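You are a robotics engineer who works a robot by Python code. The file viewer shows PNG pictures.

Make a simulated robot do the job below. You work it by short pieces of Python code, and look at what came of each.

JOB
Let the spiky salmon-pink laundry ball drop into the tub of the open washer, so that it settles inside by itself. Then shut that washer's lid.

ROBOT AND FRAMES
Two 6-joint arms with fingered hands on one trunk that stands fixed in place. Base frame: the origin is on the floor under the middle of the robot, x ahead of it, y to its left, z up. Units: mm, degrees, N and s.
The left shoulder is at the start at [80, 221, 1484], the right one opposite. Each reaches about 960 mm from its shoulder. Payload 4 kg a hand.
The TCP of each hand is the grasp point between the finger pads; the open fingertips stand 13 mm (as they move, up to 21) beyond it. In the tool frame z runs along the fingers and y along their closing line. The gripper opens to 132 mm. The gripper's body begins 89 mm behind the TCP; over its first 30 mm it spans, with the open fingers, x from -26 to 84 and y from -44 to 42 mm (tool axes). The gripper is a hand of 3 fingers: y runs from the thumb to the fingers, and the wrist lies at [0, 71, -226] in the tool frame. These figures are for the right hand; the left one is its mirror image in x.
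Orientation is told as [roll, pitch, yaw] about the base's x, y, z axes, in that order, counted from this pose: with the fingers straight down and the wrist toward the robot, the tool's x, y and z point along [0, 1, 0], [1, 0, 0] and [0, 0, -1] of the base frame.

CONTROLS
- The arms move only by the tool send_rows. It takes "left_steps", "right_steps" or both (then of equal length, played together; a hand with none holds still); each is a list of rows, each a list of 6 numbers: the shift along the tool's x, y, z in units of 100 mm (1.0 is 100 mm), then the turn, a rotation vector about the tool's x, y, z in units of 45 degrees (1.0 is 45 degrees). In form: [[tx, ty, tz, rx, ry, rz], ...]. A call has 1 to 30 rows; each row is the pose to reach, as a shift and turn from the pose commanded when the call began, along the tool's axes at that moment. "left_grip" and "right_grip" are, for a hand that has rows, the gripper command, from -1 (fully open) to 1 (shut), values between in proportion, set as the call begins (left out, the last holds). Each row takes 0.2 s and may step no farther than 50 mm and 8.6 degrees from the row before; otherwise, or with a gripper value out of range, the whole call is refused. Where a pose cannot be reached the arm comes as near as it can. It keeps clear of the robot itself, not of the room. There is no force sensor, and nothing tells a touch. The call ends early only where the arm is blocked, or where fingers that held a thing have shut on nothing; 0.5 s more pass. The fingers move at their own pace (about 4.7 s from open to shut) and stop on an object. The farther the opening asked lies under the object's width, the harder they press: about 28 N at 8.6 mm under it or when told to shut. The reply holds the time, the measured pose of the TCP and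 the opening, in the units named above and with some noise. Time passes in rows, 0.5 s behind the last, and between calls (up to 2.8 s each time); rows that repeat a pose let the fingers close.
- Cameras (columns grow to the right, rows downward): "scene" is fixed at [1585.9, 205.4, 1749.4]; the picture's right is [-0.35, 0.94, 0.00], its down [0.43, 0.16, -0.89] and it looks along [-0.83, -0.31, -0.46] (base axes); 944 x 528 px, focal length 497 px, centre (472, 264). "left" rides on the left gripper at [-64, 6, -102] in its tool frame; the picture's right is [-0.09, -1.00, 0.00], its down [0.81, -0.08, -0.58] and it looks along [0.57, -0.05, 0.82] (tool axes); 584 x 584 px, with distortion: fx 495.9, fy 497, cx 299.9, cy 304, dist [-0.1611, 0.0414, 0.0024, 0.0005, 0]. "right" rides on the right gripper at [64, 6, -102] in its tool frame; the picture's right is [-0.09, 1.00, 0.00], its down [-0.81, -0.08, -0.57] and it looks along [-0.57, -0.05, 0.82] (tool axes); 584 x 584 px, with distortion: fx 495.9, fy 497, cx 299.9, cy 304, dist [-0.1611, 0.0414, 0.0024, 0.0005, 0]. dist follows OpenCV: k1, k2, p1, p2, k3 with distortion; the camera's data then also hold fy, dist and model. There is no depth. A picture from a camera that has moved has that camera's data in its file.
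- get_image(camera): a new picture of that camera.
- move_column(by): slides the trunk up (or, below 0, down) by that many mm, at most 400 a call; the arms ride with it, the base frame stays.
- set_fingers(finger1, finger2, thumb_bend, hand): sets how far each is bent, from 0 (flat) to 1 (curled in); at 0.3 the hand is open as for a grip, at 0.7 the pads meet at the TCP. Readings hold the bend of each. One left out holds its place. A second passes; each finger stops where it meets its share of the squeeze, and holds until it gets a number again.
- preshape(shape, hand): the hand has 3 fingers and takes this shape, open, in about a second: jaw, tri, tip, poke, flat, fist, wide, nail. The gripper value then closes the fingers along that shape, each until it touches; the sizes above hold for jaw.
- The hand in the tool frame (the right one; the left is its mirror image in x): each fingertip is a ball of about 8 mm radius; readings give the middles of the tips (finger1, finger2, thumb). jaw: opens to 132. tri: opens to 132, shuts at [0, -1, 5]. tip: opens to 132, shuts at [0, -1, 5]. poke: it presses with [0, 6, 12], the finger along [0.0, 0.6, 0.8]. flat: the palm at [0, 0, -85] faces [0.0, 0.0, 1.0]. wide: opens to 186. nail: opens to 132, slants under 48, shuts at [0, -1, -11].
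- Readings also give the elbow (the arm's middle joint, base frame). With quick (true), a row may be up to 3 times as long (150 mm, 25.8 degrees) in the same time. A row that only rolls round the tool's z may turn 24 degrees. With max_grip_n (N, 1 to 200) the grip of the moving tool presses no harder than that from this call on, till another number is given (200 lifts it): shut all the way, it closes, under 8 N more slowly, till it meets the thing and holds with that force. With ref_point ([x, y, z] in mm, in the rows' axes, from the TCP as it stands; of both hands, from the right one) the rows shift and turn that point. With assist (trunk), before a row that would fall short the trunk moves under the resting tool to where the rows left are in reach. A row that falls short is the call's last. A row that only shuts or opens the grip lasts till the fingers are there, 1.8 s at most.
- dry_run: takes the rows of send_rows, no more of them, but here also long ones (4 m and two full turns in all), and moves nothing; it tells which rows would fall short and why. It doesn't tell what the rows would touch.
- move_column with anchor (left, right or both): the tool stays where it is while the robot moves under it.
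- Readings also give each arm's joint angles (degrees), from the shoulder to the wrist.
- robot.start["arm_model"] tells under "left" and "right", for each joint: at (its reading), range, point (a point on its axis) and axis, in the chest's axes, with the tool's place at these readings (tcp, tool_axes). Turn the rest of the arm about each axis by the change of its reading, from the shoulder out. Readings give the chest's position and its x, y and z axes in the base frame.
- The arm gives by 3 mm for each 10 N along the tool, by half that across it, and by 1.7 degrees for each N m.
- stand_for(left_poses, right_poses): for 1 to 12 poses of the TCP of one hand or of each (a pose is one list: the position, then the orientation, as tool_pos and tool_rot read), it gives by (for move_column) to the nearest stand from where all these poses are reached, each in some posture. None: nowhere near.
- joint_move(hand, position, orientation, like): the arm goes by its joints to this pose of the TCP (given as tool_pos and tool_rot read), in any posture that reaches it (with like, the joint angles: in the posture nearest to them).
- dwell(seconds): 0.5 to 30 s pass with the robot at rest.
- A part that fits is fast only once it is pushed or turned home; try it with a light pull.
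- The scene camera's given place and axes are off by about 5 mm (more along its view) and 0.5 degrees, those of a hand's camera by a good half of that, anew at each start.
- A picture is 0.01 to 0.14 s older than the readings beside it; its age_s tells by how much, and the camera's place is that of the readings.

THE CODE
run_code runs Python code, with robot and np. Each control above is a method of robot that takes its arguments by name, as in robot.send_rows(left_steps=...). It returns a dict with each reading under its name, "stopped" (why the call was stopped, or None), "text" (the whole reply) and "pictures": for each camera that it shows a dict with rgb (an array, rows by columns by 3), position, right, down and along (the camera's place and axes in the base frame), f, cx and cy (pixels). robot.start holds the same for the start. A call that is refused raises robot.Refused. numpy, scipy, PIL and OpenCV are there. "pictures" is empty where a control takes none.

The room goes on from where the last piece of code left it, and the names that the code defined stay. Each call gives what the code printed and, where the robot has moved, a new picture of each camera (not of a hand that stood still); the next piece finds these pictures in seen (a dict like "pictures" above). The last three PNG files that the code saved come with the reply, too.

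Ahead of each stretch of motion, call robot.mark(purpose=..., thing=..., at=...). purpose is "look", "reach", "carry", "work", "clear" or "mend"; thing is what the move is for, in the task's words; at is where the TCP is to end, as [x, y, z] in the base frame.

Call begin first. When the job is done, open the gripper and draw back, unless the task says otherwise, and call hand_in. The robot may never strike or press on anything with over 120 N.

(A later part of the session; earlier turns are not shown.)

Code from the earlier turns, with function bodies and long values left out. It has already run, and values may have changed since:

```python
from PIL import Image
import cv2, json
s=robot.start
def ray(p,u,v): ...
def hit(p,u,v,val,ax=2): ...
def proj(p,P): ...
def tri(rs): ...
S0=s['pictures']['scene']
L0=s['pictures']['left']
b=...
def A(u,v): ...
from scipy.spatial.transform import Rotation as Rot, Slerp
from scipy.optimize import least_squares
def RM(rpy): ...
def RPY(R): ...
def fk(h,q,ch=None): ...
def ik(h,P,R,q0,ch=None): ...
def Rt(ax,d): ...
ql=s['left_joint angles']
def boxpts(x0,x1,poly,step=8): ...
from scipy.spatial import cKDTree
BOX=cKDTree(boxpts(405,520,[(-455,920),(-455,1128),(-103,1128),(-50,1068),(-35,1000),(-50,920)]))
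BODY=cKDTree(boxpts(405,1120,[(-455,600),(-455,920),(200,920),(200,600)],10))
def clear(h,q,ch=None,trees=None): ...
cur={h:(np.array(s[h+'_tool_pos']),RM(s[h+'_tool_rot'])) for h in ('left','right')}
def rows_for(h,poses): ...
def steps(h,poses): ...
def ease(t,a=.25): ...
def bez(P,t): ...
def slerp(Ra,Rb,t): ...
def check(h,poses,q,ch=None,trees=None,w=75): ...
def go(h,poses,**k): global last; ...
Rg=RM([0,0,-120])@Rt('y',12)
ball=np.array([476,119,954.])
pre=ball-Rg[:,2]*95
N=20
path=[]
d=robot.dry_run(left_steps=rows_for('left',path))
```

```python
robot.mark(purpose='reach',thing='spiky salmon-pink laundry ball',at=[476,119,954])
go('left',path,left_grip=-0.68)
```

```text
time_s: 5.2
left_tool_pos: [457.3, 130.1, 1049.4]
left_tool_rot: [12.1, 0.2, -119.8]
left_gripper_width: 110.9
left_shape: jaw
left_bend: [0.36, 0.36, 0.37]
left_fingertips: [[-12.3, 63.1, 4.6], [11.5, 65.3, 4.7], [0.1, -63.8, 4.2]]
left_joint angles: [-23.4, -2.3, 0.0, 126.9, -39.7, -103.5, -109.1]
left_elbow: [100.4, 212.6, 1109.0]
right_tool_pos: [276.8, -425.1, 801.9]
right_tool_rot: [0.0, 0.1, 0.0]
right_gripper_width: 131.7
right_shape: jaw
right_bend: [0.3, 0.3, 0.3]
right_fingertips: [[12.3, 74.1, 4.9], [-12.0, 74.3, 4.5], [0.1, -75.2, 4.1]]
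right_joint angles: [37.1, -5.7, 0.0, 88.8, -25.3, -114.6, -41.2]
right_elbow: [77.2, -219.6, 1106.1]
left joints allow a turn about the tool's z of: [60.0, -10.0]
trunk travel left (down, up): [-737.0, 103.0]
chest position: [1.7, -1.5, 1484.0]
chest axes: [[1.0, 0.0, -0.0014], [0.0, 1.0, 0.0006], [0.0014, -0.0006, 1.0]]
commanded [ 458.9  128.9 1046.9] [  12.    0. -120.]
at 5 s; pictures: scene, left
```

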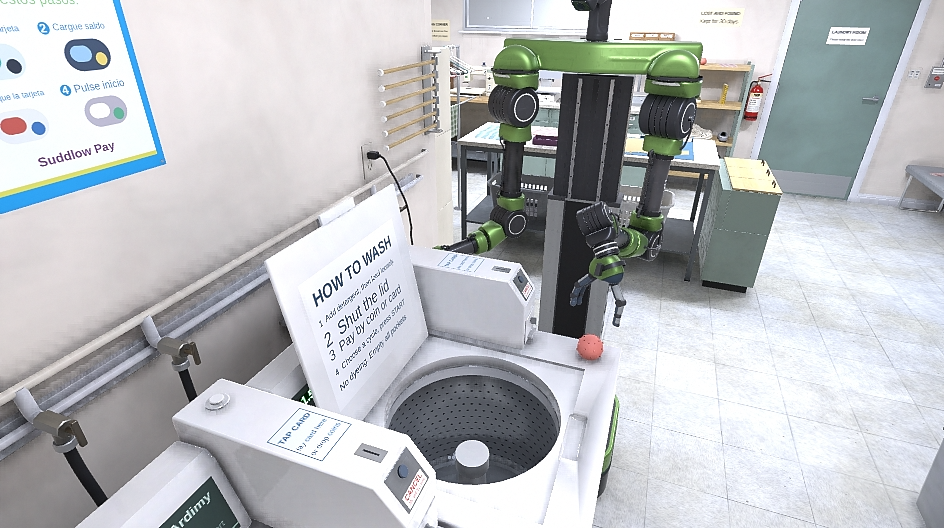

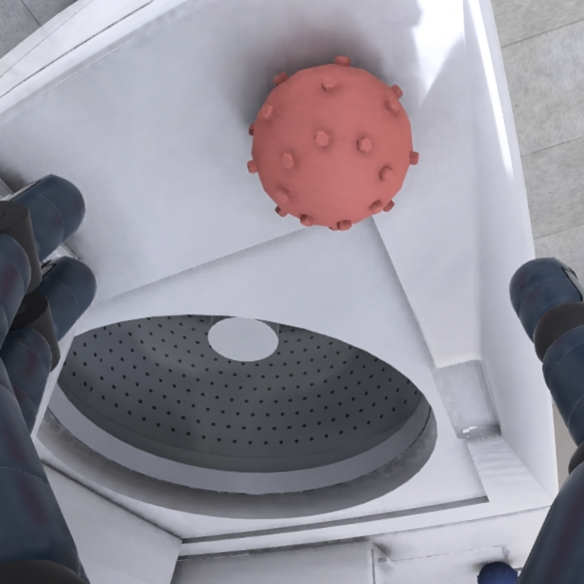

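```python
L1=seen['left'];S1=seen['scene']
def ballfit(p,roi=None):
    a=p['rgb'].astype(int);m=((a[...,0]-a[...,1]>40)&(a[...,0]-a[...,2]>40)).astype(np.uint8)
    if roi: mm=np.zeros_like(m);mm[roi[1]:roi[3],roi[0]:roi[2]]=1;m*=mm
    c=max(cv2.findContours(m,cv2.RETR_EXTERNAL,cv2.CHAIN_APPROX_NONE)[0],key=len)[:,0]
    D=np.array([ray(p,*q)[1] for q in c]);d0=D.mean(0);d0/=np.linalg.norm(d0)
    def f(x): 
        d=x[:3]/np.linalg.norm(x[:3]);return np.r_[(np.arccos(D@d)-x[3])*500,np.linalg.norm(x[:3])-1]
    r=least_squares(f,np.r_[d0,np.arccos(D@d0).mean()],loss='cauchy',f_scale=.7)
    return (np.array(p['position']),r.x[:3]/np.linalg.norm(r.x[:3])),r.x[3]+.5/500
r1,a1=ballfit(L1);r2,a2=ballfit(S1,(560,320,620,380))
B,e=tri([r1,r2]);print(B,e,np.linalg.norm(B-r1[0])*np.sin(a1),np.linalg.norm(B-r2[0])*np.sin(a2))
Bl=r1[0]+r1[1]*((B-r1[0])@r1[1]);print(Bl)
print('agit',tri([ray(L1,243,339),ray(S0,*A(697,908))]))
print('rec far corner',tri([ray(L1,488,502),ray(S0,*A(910,1123))]))
print('finger recess',tri([ray(L1,481,359),ray(S0,*A(1042,797))]),tri([ray(L1,501,433),ray(S0,*A(1015,933))]))
print([hit(L1,u,v,920) for u,v in [(488,502),(181,543),(375,218),(435,368),(481,359),(466,440),(501,433),(300,238),(150,280)]])
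Image.fromarray(L1['rgb']).resize((1168,1168),Image.LANCZOS).save('a.png')
```

```text
[478.6 125.6 953.7] [np.float64(6.808584790959115), np.float64(6.808584790959046)] 32.48656217098547 33.81620296081369
[478.9 132.3 952.6]
agit (array([766.8, -98.7, 771.8]), [np.float64(7.028420907426307), np.float64(7.028420907426379)])
rec far corner (array([996.2, 123.5, 921.3]), [np.float64(4.337827042274357), np.float64(4.337827042274381)])
finger recess (array([697. , 156.8, 921.8]), [np.float64(6.795402790689091), np.float64(6.795402790689079)]) (array([828.9, 158.1, 917.9]), [np.float64(5.005095740300708), np.float64(5.005095740300682)])
[array([998.7, 127.7, 920. ]), array([ 997.2, -315.3,  920. ]), array([545.7, 131.6, 920. ]), array([696.1, 129.3, 920. ]), array([699.1, 163.6, 920. ]), array([823.3, 130.5, 920. ]), array([824.1, 163.2, 920. ]), array([542.3,  88.4, 920. ]), array([534.6, -10.8, 920. ])]
at 5 s; pictures: a.png
```

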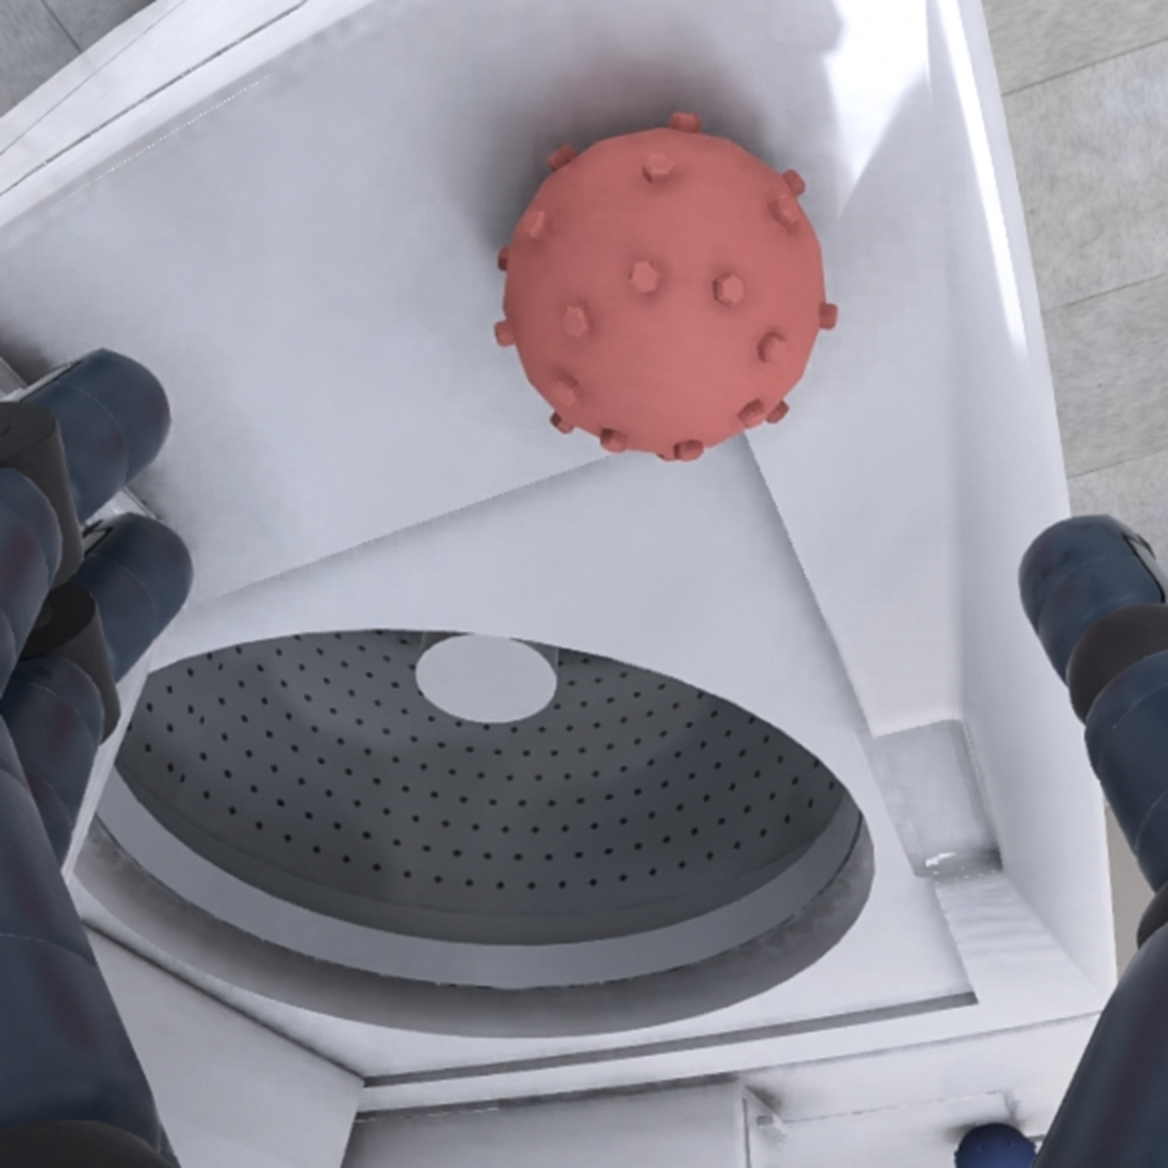

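```python
def sync(h,r=None):
    r=r or last;cur[h]=(np.array(r[h+'_tool_pos']),RM(r[h+'_tool_rot']))
sync('left')
def tipsW(r,h): return np.array(r[h+'_tool_pos'])+np.array(r[h+'_fingertips'])@RM(r[h+'_tool_rot']).T
def overlay(p,P,box,sc,fn,lines=()):
    im=np.array(Image.fromarray(p['rgb']).crop(box).resize(((box[2]-box[0])*sc,(box[3]-box[1])*sc),Image.BICUBIC))
    f=lambda Q:np.round((proj(p,Q)+.5-box[:2])*sc-.5).astype(int)
    if len(P):
        for q in f(P): cv2.circle(im,tuple(map(int,q)),3,(255,0,0),-1)
    for L in lines: cv2.polylines(im,[f(L).astype(np.int32)],False,(0,200,0),1)
    Image.fromarray(im).save(fn)
T=tipsW(last,'left')
overlay(L1,T,(0,0,584,584),2,'a.png')
overlay(S1,np.r_[T,[Bl]],(550,260,650,370),10,'b.png')
overlay(S0,np.r_[tipsW(s,'left'),[L0['position']]],(650,300,750,400),10,'c.png')
```

```text
at 5 s; pictures: a.png, b.png, c.png
```

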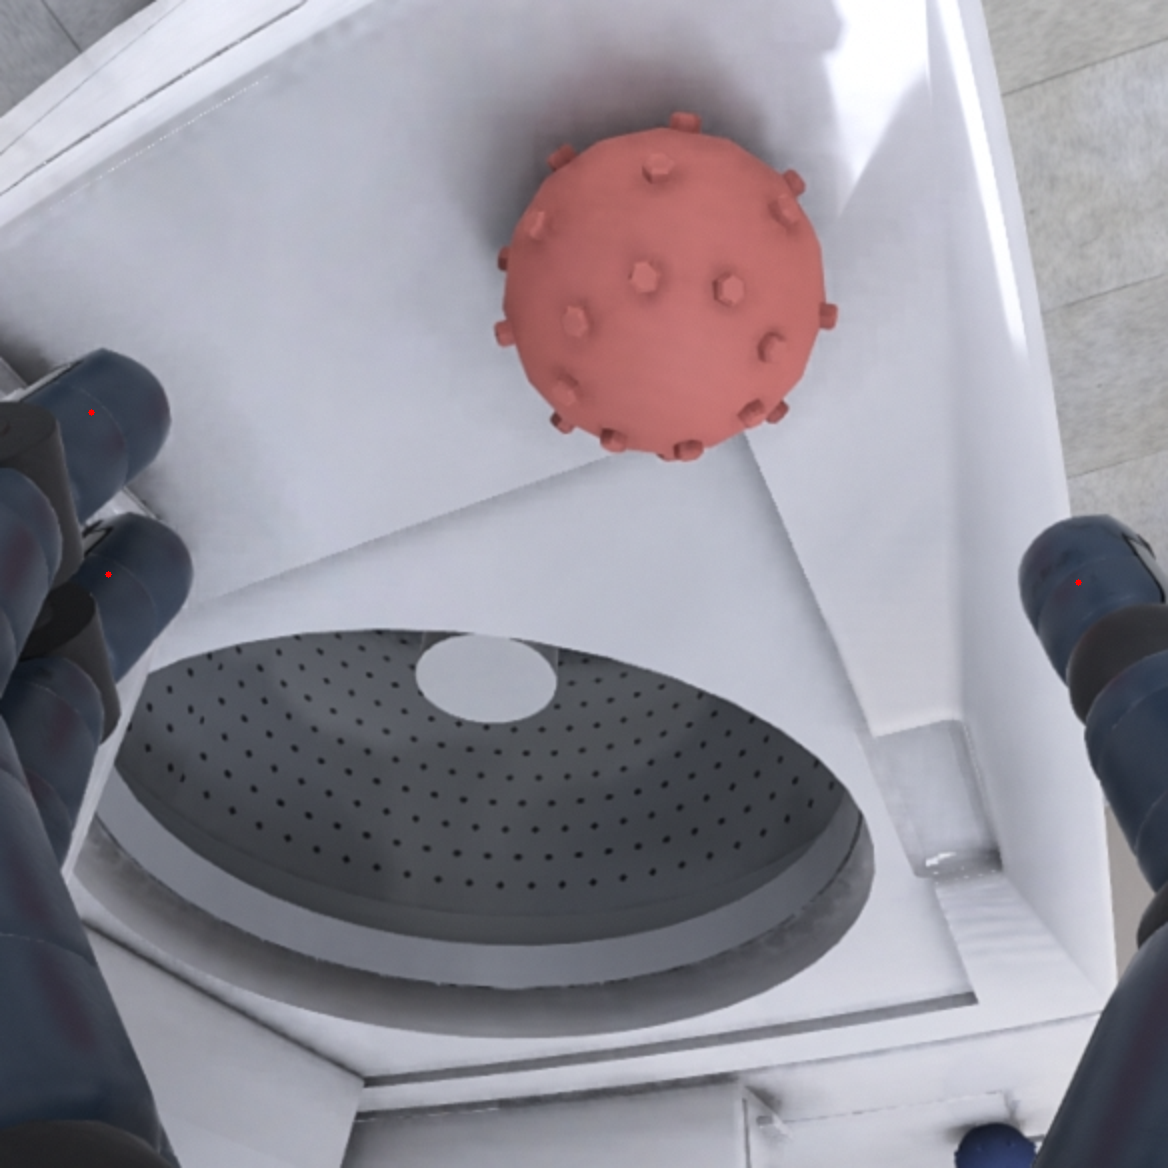

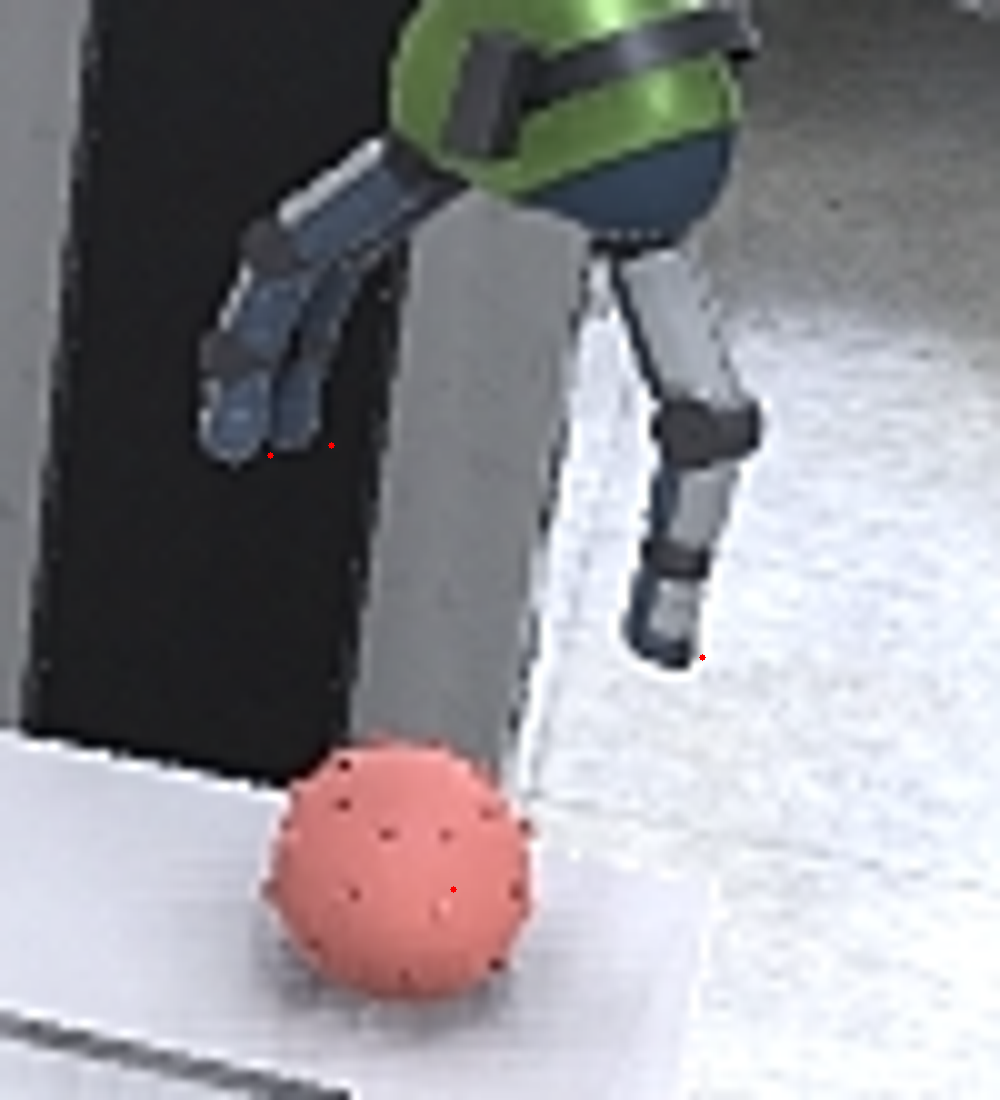

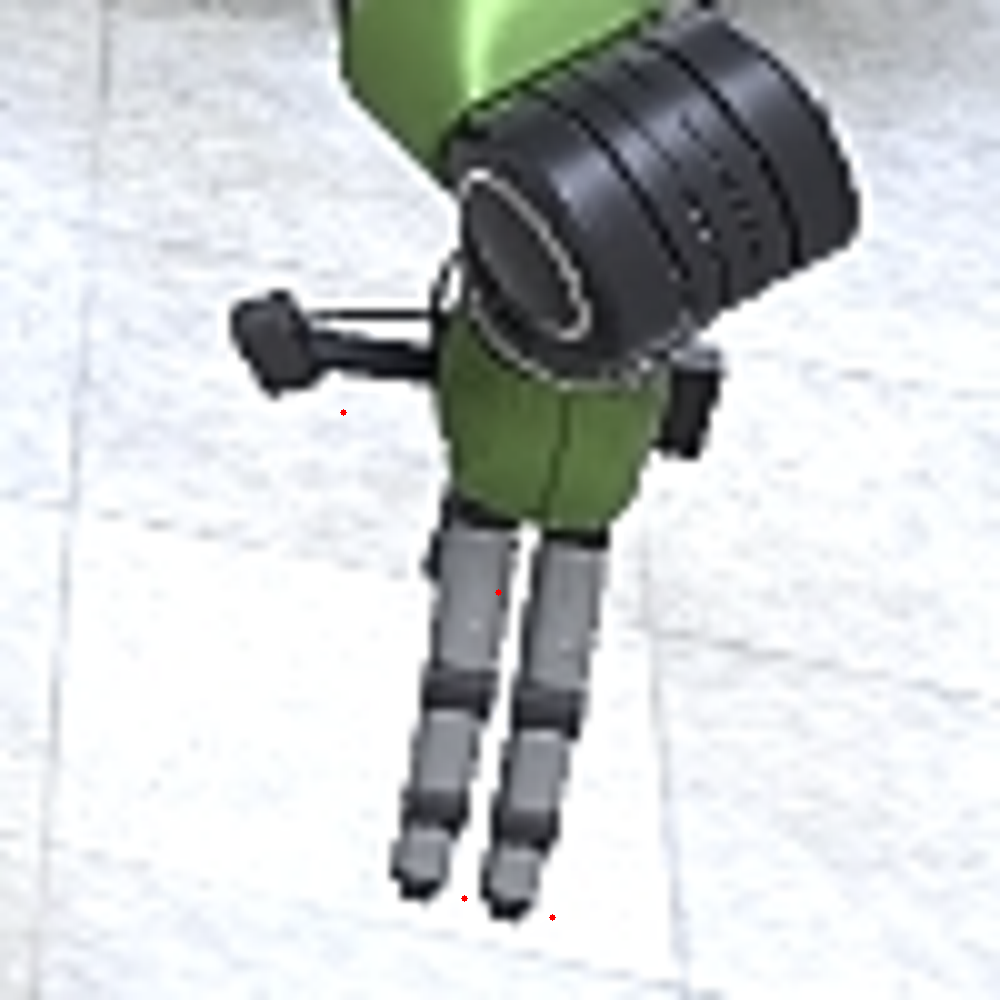

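```python
obs=[(T[0],(550+29.2-.5,260+42.3-.5)),(T[1],(550+23.3-.5,260+43.2-.5)),(T[2],(550+66.0-.5,260+63.5-.5))]
T0=tipsW(s,'left');obs+=[(T0[0],(650+42.0-.5,300+86.9-.5)),(T0[1],(650+51.0-.5,300+88.9-.5))]
def fixS(p,w):
    R=Rot.from_rotvec(w[:3]).as_matrix();q=dict(p)
    for k in ('right','down','along'): q[k]=R@p[k]
    q['position']=p['position']+w[3:];return q
r=least_squares(lambda w:np.r_[np.concatenate([proj(fixS(S0,w),P)[0]-uv for P,uv in obs])/.5,w[:3]/np.radians(.4),w[3:]/5],np.zeros(6),x_scale=[.01]*3+[5]*3)
wS=r.x;print(np.degrees(wS[:3]),wS[3:],r.fun)
S1c=fixS(S1,wS);S0c=fixS(S0,wS)
L1c=dict(L1);L1c['position']=L1['position']-2*L1['right']
r1,a1=ballfit(L1c);r2,a2=ballfit(S1c,(560,320,620,380))
B,e=tri([r1,r2]);print(B,e,np.linalg.norm(B-r1[0])*np.sin(a1),np.linalg.norm(B-r2[0])*np.sin(a2))
print('agit',tri([ray(L1c,243,339),ray(S0c,*A(697,908))]))
print('rec far corner',tri([ray(L1c,488,502),ray(S0c,*A(910,1123))]))
print('finger recess',tri([ray(L1c,481,359),ray(S0c,*A(1042,797))]),tri([ray(L1c,501,433),ray(S0c,*A(1015,933))]))
print('ball in tool',cur['left'][1].T@(B-cur['left'][0]))
```

```text
[ 0.1 -0.2 -0.3] [ 0.3  2.7 -0.1] [ 0.1 -0.1 -0.3  0.2  0.4 -0.3  0.2  0.2 -0.3 -0.   0.3 -0.4 -0.8  0.1
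  0.5 -0. ]
[479.2 129.9 950.5] [np.float64(0.19061274958363209), np.float64(0.19061274958362073)] 32.86306165369115 33.8521076252193
agit (array([766.2, -94.6, 770.1]), [np.float64(1.0643576345377188), np.float64(1.0643576345377799)])
rec far corner (array([998.2, 126.5, 919.8]), [np.float64(0.6929050204097044), np.float64(0.6929050204097292)])
finger recess (array([699.5, 160.8, 919.3]), [np.float64(1.0035050916974997), np.float64(1.003505091697506)]) (array([831.6, 161.7, 916. ]), [np.float64(0.41677987877448325), np.float64(0.41677987877437644)])
ball in tool [ -2.  -10.4 100.8]
at 5 s; pictures: none, as the robot has not moved
```

```python
G=B+Rg[:,2]*3
p0,Ra=cur['left']
path=[(bez([p0,G-Rg[:,2]*65,G],float(ease(i/6,.3))),slerp(Ra,Rg,i/6)) for i in range(1,7)]
robot.mark(purpose='reach',thing='spiky salmon-pink laundry ball',at=[float(v) for v in G])
go('left',path,left_grip=-0.36)
go('left',[path[-1]],left_grip=1,max_grip_n=12)
```

```text
time_s: 6.9
left_tool_pos: [478.2, 125.8, 947.7]
left_tool_rot: [12.1, 0.2, -119.8]
left_gripper_width: 89.7
left_shape: jaw
left_bend: [0.43, 0.43, 0.43]
left_fingertips: [[-12.0, 53.5, 5.3], [11.9, 53.1, 4.8], [-0.6, -53.9, 3.7]]
left_joint angles: [-22.2, -4.5, 0.0, 111.1, -38.1, -88.8, -98.6]
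left_elbow: [88.3, 217.3, 1105.9]
right_tool_pos: [276.9, -425.1, 801.9]
right_tool_rot: [0.0, 0.1, 0.0]
right_gripper_width: 131.7
right_shape: jaw
right_bend: [0.3, 0.3, 0.3]
right_fingertips: [[12.3, 74.1, 4.9], [-12.0, 74.3, 4.5], [0.1, -75.2, 4.1]]
right_joint angles: [37.2, -5.7, 0.0, 88.8, -25.3, -114.6, -41.2]
right_elbow: [77.2, -219.6, 1106.1]
left joints allow a turn about the tool's z of: [60.0, -40.0]
trunk travel left (down, up): [-737.0, 103.0]
chest position: [1.8, -1.5, 1484.0]
chest axes: [[1.0, 0.0, -0.0014], [0.0, 1.0, 0.0006], [0.0014, -0.0006, 1.0]]
commanded [479.8 129.6 947.5] [  12.    0. -120.]
time_s: 8.7
left_tool_pos: [478.2, 125.8, 947.6]
left_tool_rot: [12.1, 0.2, -119.8]
left_gripper_width: 58.8
left_shape: jaw
left_bend: [0.52, 0.52, 0.52]
left_fingertips: [[-12.0, 37.2, 4.7], [12.5, 36.8, 4.6], [-0.1, -39.1, 4.0]]
left_joint angles: [-22.2, -4.6, 0.0, 111.1, -38.1, -88.7, -98.6]
left_elbow: [85.9, 219.3, 1111.0]
right_tool_pos: [276.9, -425.1, 801.9]
right_tool_rot: [0.0, 0.1, 0.0]
right_gripper_width: 131.7
right_shape: jaw
right_bend: [0.3, 0.3, 0.3]
right_fingertips: [[12.3, 74.1, 4.9], [-12.0, 74.3, 4.5], [0.1, -75.2, 4.1]]
right_joint angles: [37.1, -5.7, 0.0, 88.8, -25.3, -114.6, -41.2]
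right_elbow: [77.2, -219.6, 1106.1]
left joints allow a turn about the tool's z of: [60.0, -40.0]
trunk travel left (down, up): [-737.0, 103.0]
chest position: [1.8, -1.5, 1484.0]
chest axes: [[1.0, 0.0, -0.0014], [0.0, 1.0, 0.0005], [0.0014, -0.0005, 1.0]]
commanded [479.8 129.6 947.5] [  12.    0. -120.]
at 9 s; pictures: scene, left
```

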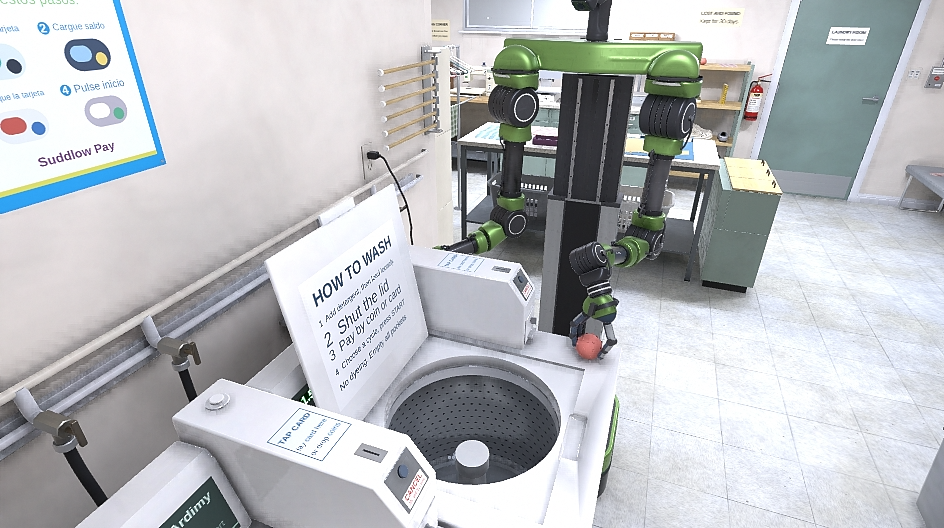

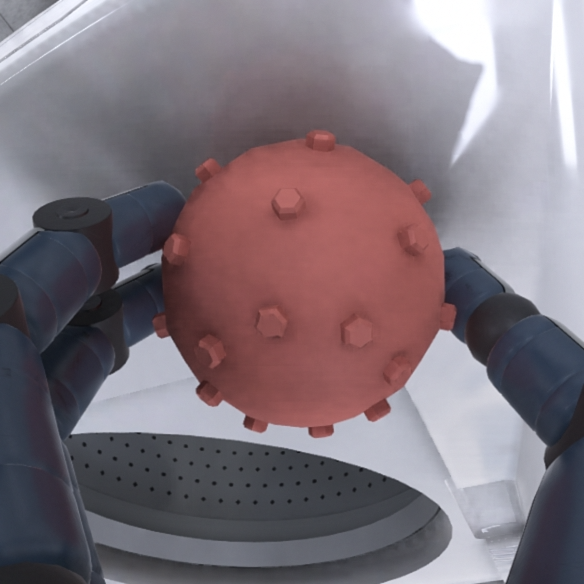

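```python
sync('left');p0,Ra=cur['left']
D=np.array([708,10,935.]);Rd=RM([0,0,-132])@Rt('y',12)
n=13
path=[(bez([p0,p0+[0,0,75],D+[-30,20,95],D],float(ease(i/n,.25))),slerp(Ra,Rd,float(ease(i/n,.4)))) for i in range(1,n+1)]
print(steps('left',path).max(0));q=check('left',path,last['left_joint angles'],w=40)
assert clear('left',q)[0]>40
robot.mark(purpose='carry',thing='spiky salmon-pink laundry ball',at=[float(v) for v in D])
go('left',path)
```

```text
[37.   1.6]
[478.3 125.7 951.1] [  12.1    0.2 -120. ] [-22.6  -4.3   0.  111.4 -38.3 -89.4 -98.7] 0.0 [104, 91] [117, 14]
[480.5 124.7 961. ] [  12.1    0.2 -120.4] [ -22.5   -3.7    0.   112.5  -38.1  -90.4 -100.2] 0.0 [110, 101] [114, 24]
[489.2 120.5 975.4] [  12.1    0.2 -121.2] [ -22.5   -1.9    0.   113.   -37.8  -91.8 -102.2] 0.0 [117, 115] [108, 38]
[508.4 111.2 989.9] [  12.1    0.2 -122.2] [ -22.5    1.7    0.   111.5  -37.5  -92.9 -104.2] 0.0 [121, 130] [96, 53]
[534.7  98.5 999.7] [  12.1    0.1 -123.6] [ -22.5    6.2    0.   107.8  -37.   -92.8 -105.7] 0.0 [118, 139] [83, 62]
[ 565.5   83.4 1004.6] [  12.1    0.1 -125.1] [ -22.6   11.2    0.   102.3  -36.4  -91.6 -106.5] 0.0 [107, 144] [75, 67]
[ 598.4   67.2 1004.2] [  12.     0.1 -126.7] [ -22.6   16.3    0.    95.1  -35.9  -89.1 -106.4] 0.0 [102, 144] [79, 67]
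[631.1  50.9 998.3] [  12.     0.1 -128.2] [ -22.7   21.4    0.    86.7  -35.4  -85.6 -105.6] 0.0 [90, 138] [89, 61]
[661.2  35.6 986.7] [  12.     0.  -129.6] [ -22.8   26.3    0.    77.2  -35.2  -81.1 -103.9] 0.0 [82, 126] [108, 49]
[686.   22.6 969.4] [  12.     0.  -130.6] [ -22.9   30.8    0.    67.   -35.5  -76.  -101.3] 0.0 [77, 109] [128, 32]
[700.4  14.6 951.8] [  12.     0.  -131.4] [-23.   33.9   0.   58.8 -36.2 -71.5 -98.8] 0.0 [72, 91] [140, 15]
[706.5  11.  939.4] [  12.     0.  -131.8] [-23.   35.6   0.   53.8 -36.7 -68.6 -97.1] 0.0 [67, 79] [146, 3]
[708.  10. 935.] [  12.    0. -132.] [-23.1  36.1   0.   52.2 -36.9 -67.6 -96.5] 0.0 [65, 75] [147, -1]
time_s: 11.8
left_tool_pos: [710.1, 12.7, 933.3]
left_tool_rot: [11.9, -0.5, -132.3]
left_gripper_width: 59.0
left_shape: jaw
left_bend: [0.53, 0.52, 0.52]
left_fingertips: [[-12.0, 37.2, 4.7], [12.5, 36.8, 4.6], [-0.1, -39.1, 4.0]]
left_joint angles: [-22.6, 35.9, 0.0, 52.8, -36.2, -67.5, -97.4]
left_elbow: [309.6, 124.2, 1200.8]
right_tool_pos: [276.8, -425.4, 801.8]
right_tool_rot: [0.1, 0.1, 0.0]
right_gripper_width: 131.7
right_shape: jaw
right_bend: [0.3, 0.3, 0.3]
right_fingertips: [[12.3, 74.1, 4.9], [-12.0, 74.3, 4.5], [0.1, -75.2, 4.1]]
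right_joint angles: [37.3, -5.9, 0.0, 89.0, -25.3, -114.6, -41.3]
right_elbow: [80.5, -220.2, 1106.2]
left joints allow a turn about the tool's z of: [60.0, -40.0]
trunk travel left (down, up): [-737.0, 103.0]
chest position: [3.8, -1.4, 1483.8]
chest axes: [[1.0, 0.0, -0.0023], [0.0, 1.0, 0.0009], [0.0023, -0.0009, 1.0]]
commanded [708.  10. 935.] [  12.    0. -132.]
at 12 s; pictures: scene, left
```

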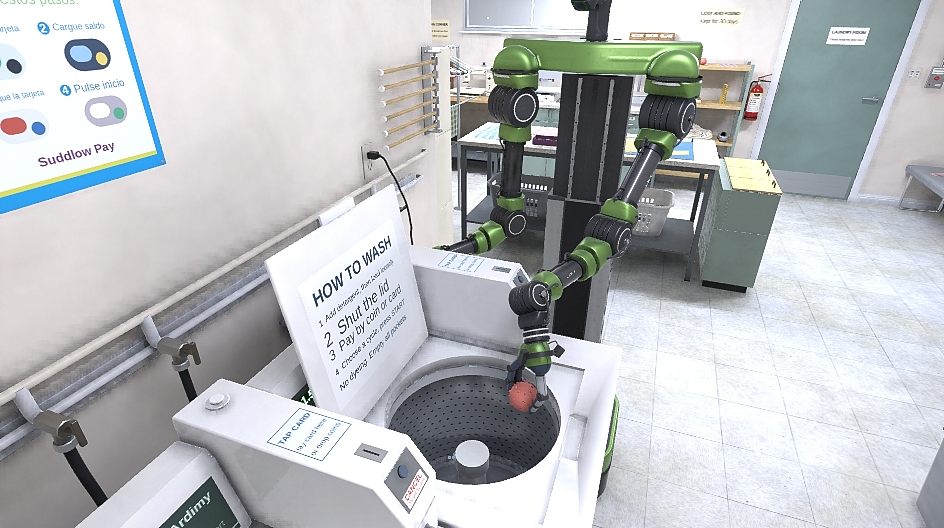

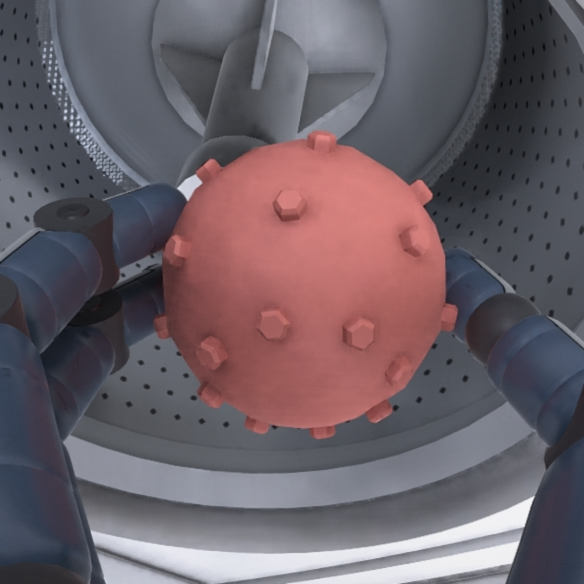

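```python
sync('left')
robot.mark(purpose='clear',thing='spiky salmon-pink laundry ball',at=[float(v) for v in cur['left'][0]])
go('left',[cur['left']],left_grip=-0.45)
```

```text
time_s: 13.2
left_tool_pos: [710.0, 12.4, 933.4]
left_tool_rot: [12.0, -0.5, -132.3]
left_gripper_width: 95.1
left_shape: jaw
left_bend: [0.41, 0.41, 0.42]
left_fingertips: [[-11.5, 55.3, 6.0], [11.8, 56.3, 4.1], [0.4, -56.9, 3.3]]
left_joint angles: [-22.6, 35.8, 0.0, 52.9, -36.2, -67.5, -97.4]
left_elbow: [309.6, 124.2, 1200.8]
right_tool_pos: [276.9, -425.5, 801.7]
right_tool_rot: [0.1, 0.1, 0.0]
right_gripper_width: 131.7
right_shape: jaw
right_bend: [0.3, 0.3, 0.3]
right_fingertips: [[12.3, 74.1, 4.9], [-12.0, 74.3, 4.5], [0.1, -75.2, 4.1]]
right_joint angles: [37.2, -5.9, 0.0, 89.0, -25.3, -114.6, -41.3]
right_elbow: [80.1, -221.8, 1108.0]
left joints allow a turn about the tool's z of: [60.0, -40.0]
trunk travel left (down, up): [-737.0, 103.0]
chest position: [3.7, -1.5, 1483.8]
chest axes: [[1.0, 0.0, -0.0023], [0.0, 1.0, 0.0009], [0.0023, -0.0009, 1.0]]
commanded [710.1  12.7 933.3] [  11.9   -0.5 -132.3]
at 13 s; pictures: scene, left
```

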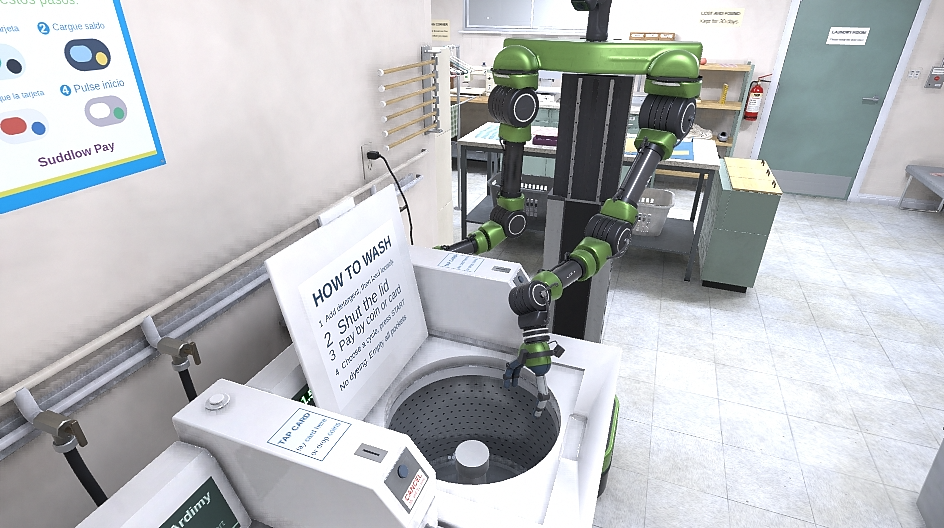

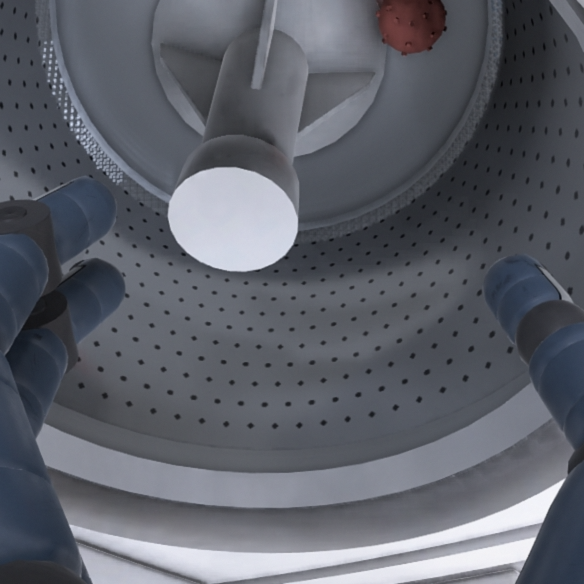

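```python
g=robot.get_image(camera='left');L2=g['pictures']['left'];print(g['time_s'])
Image.fromarray(L2['rgb']).save('a.png')
print('deck corner',hit(S0c,621.5,348,918),'rec',hit(S0c,584.6,368.7,918),hit(S0c,540,358.7,918))
for x in (530,535,540): print('lid near top',hit(S0c,250+1148/8-.5,170+108/8-.5,x,0),'lid near bot',hit(S0c,*A(566,555),x,0),hit(S0c,250+1305/8-.5,170+770/8-.5,x,0))
for x in (992,997): print('far',hit(S0c,*A(240,765),x,0),hit(S0c,*A(226,765),x,0),hit(S0c,250+140/8-.5,170+740/8-.5,x,0),hit(S0c,250+115/8-.5,170+732/8-.5,x,0))
print('box bottom',hit(S0c,*A(850,597),918),hit(S0c,*A(566,540),918))
for n_,q in dict(a=(802,397),b=(520,343),c=(852,465)).items(): print(n_,hit(S0c,*A(*q),515,0))
for n_,q in dict(a=(840,338),b=(515,285),c=(885,410),key=(890,512)).items(): print(n_,hit(S0c,*A(*q),410,0))
a=np.mean([S0['rgb'],S1['rgb'],seen['scene']['rgb']],0)
b=np.clip((a-150)*255/105,0,255).astype(np.uint8)
Image.fromarray(b).crop((250,170,550,430)).resize((1500,1300),Image.BICUBIC).save('b.png')
```

```text
Traceback (most recent call last):
  File "code15", line 2, in <module>
    g=robot.get_image(camera='left');L2=g['pictures']['left'];print(g['time_s'])
                                                                    ~^^^^^^^^^^
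KeyError: 'time_s'
at 14 s; pictures: none, as the robot has not moved
```

```python
Image.fromarray(L2['rgb']).save('a.png')
print('deck corner',hit(S0c,621.5,348,918),'rec',hit(S0c,584.6,368.7,918),hit(S0c,540,358.7,918))
for x in (530,535,540): print('lid near top',hit(S0c,250+1148/8-.5,170+108/8-.5,x,0),'lid near bot',hit(S0c,*A(566,555),x,0),hit(S0c,250+1305/8-.5,170+770/8-.5,x,0))
for x in (992,997): print('far',hit(S0c,*A(240,765),x,0),hit(S0c,*A(226,765),x,0),hit(S0c,250+140/8-.5,170+740/8-.5,x,0),hit(S0c,250+115/8-.5,170+732/8-.5,x,0))
print('box bottom',hit(S0c,*A(850,597),918),hit(S0c,*A(566,540),918))
for n_,q in dict(a=(802,397),b=(520,343),c=(852,465)).items(): print(n_,hit(S0c,*A(*q),515,0))
for n_,q in dict(a=(840,338),b=(515,285),c=(885,410),key=(890,512)).items(): print(n_,hit(S0c,*A(*q),410,0))
a=np.mean([S0['rgb'],S1['rgb']],0)
b=np.clip((a-150)*255/105,0,255).astype(np.uint8)
Image.fromarray(b).crop((250,170,550,430)).resize((1500,1300),Image.BICUBIC).save('b.png')
```

```text
deck corner [410.7 208.9 918. ] rec [534.2 128.2 918. ] [534.3  10.7 918. ]
lid near top [ 530.  -395.5 1354.2] lid near bot [ 530.  -317.2  910.7] [ 530.  -354.4 1127.3]
lid near top [ 535.  -392.6 1356.1] lid near bot [ 535.  -314.7  914.7] [ 535.  -351.7 1130.3]
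lid near top [ 540.  -389.7 1357.9] lid near bot [ 540.  -312.2  918.7] [ 540.  -349.  1133.2]
far [ 992.  -334.1 1047. ] [ 992.  -345.7 1043.1] [ 992.  -391.2 1354.8] [ 992.  -397.7 1355.5]
far [ 997.  -329.5 1052.9] [ 997.  -341.1 1049.1] [ 997.  -386.1 1358.1] [ 997.  -392.6 1358.8]
box bottom [508. -43. 918.] [ 516.8 -323.   918. ]
a [ 515.   -93.6 1120.9]
b [ 515.  -360.9 1124.2]
c [ 515.   -46.6 1062.8]
a [ 410.   -89.5 1127.6]
b [ 410.  -418.3 1126.5]
c [ 410.   -43.5 1061.3]
key [410.  -32.  951.5]
at 14 s; pictures: a.png, b.png
```

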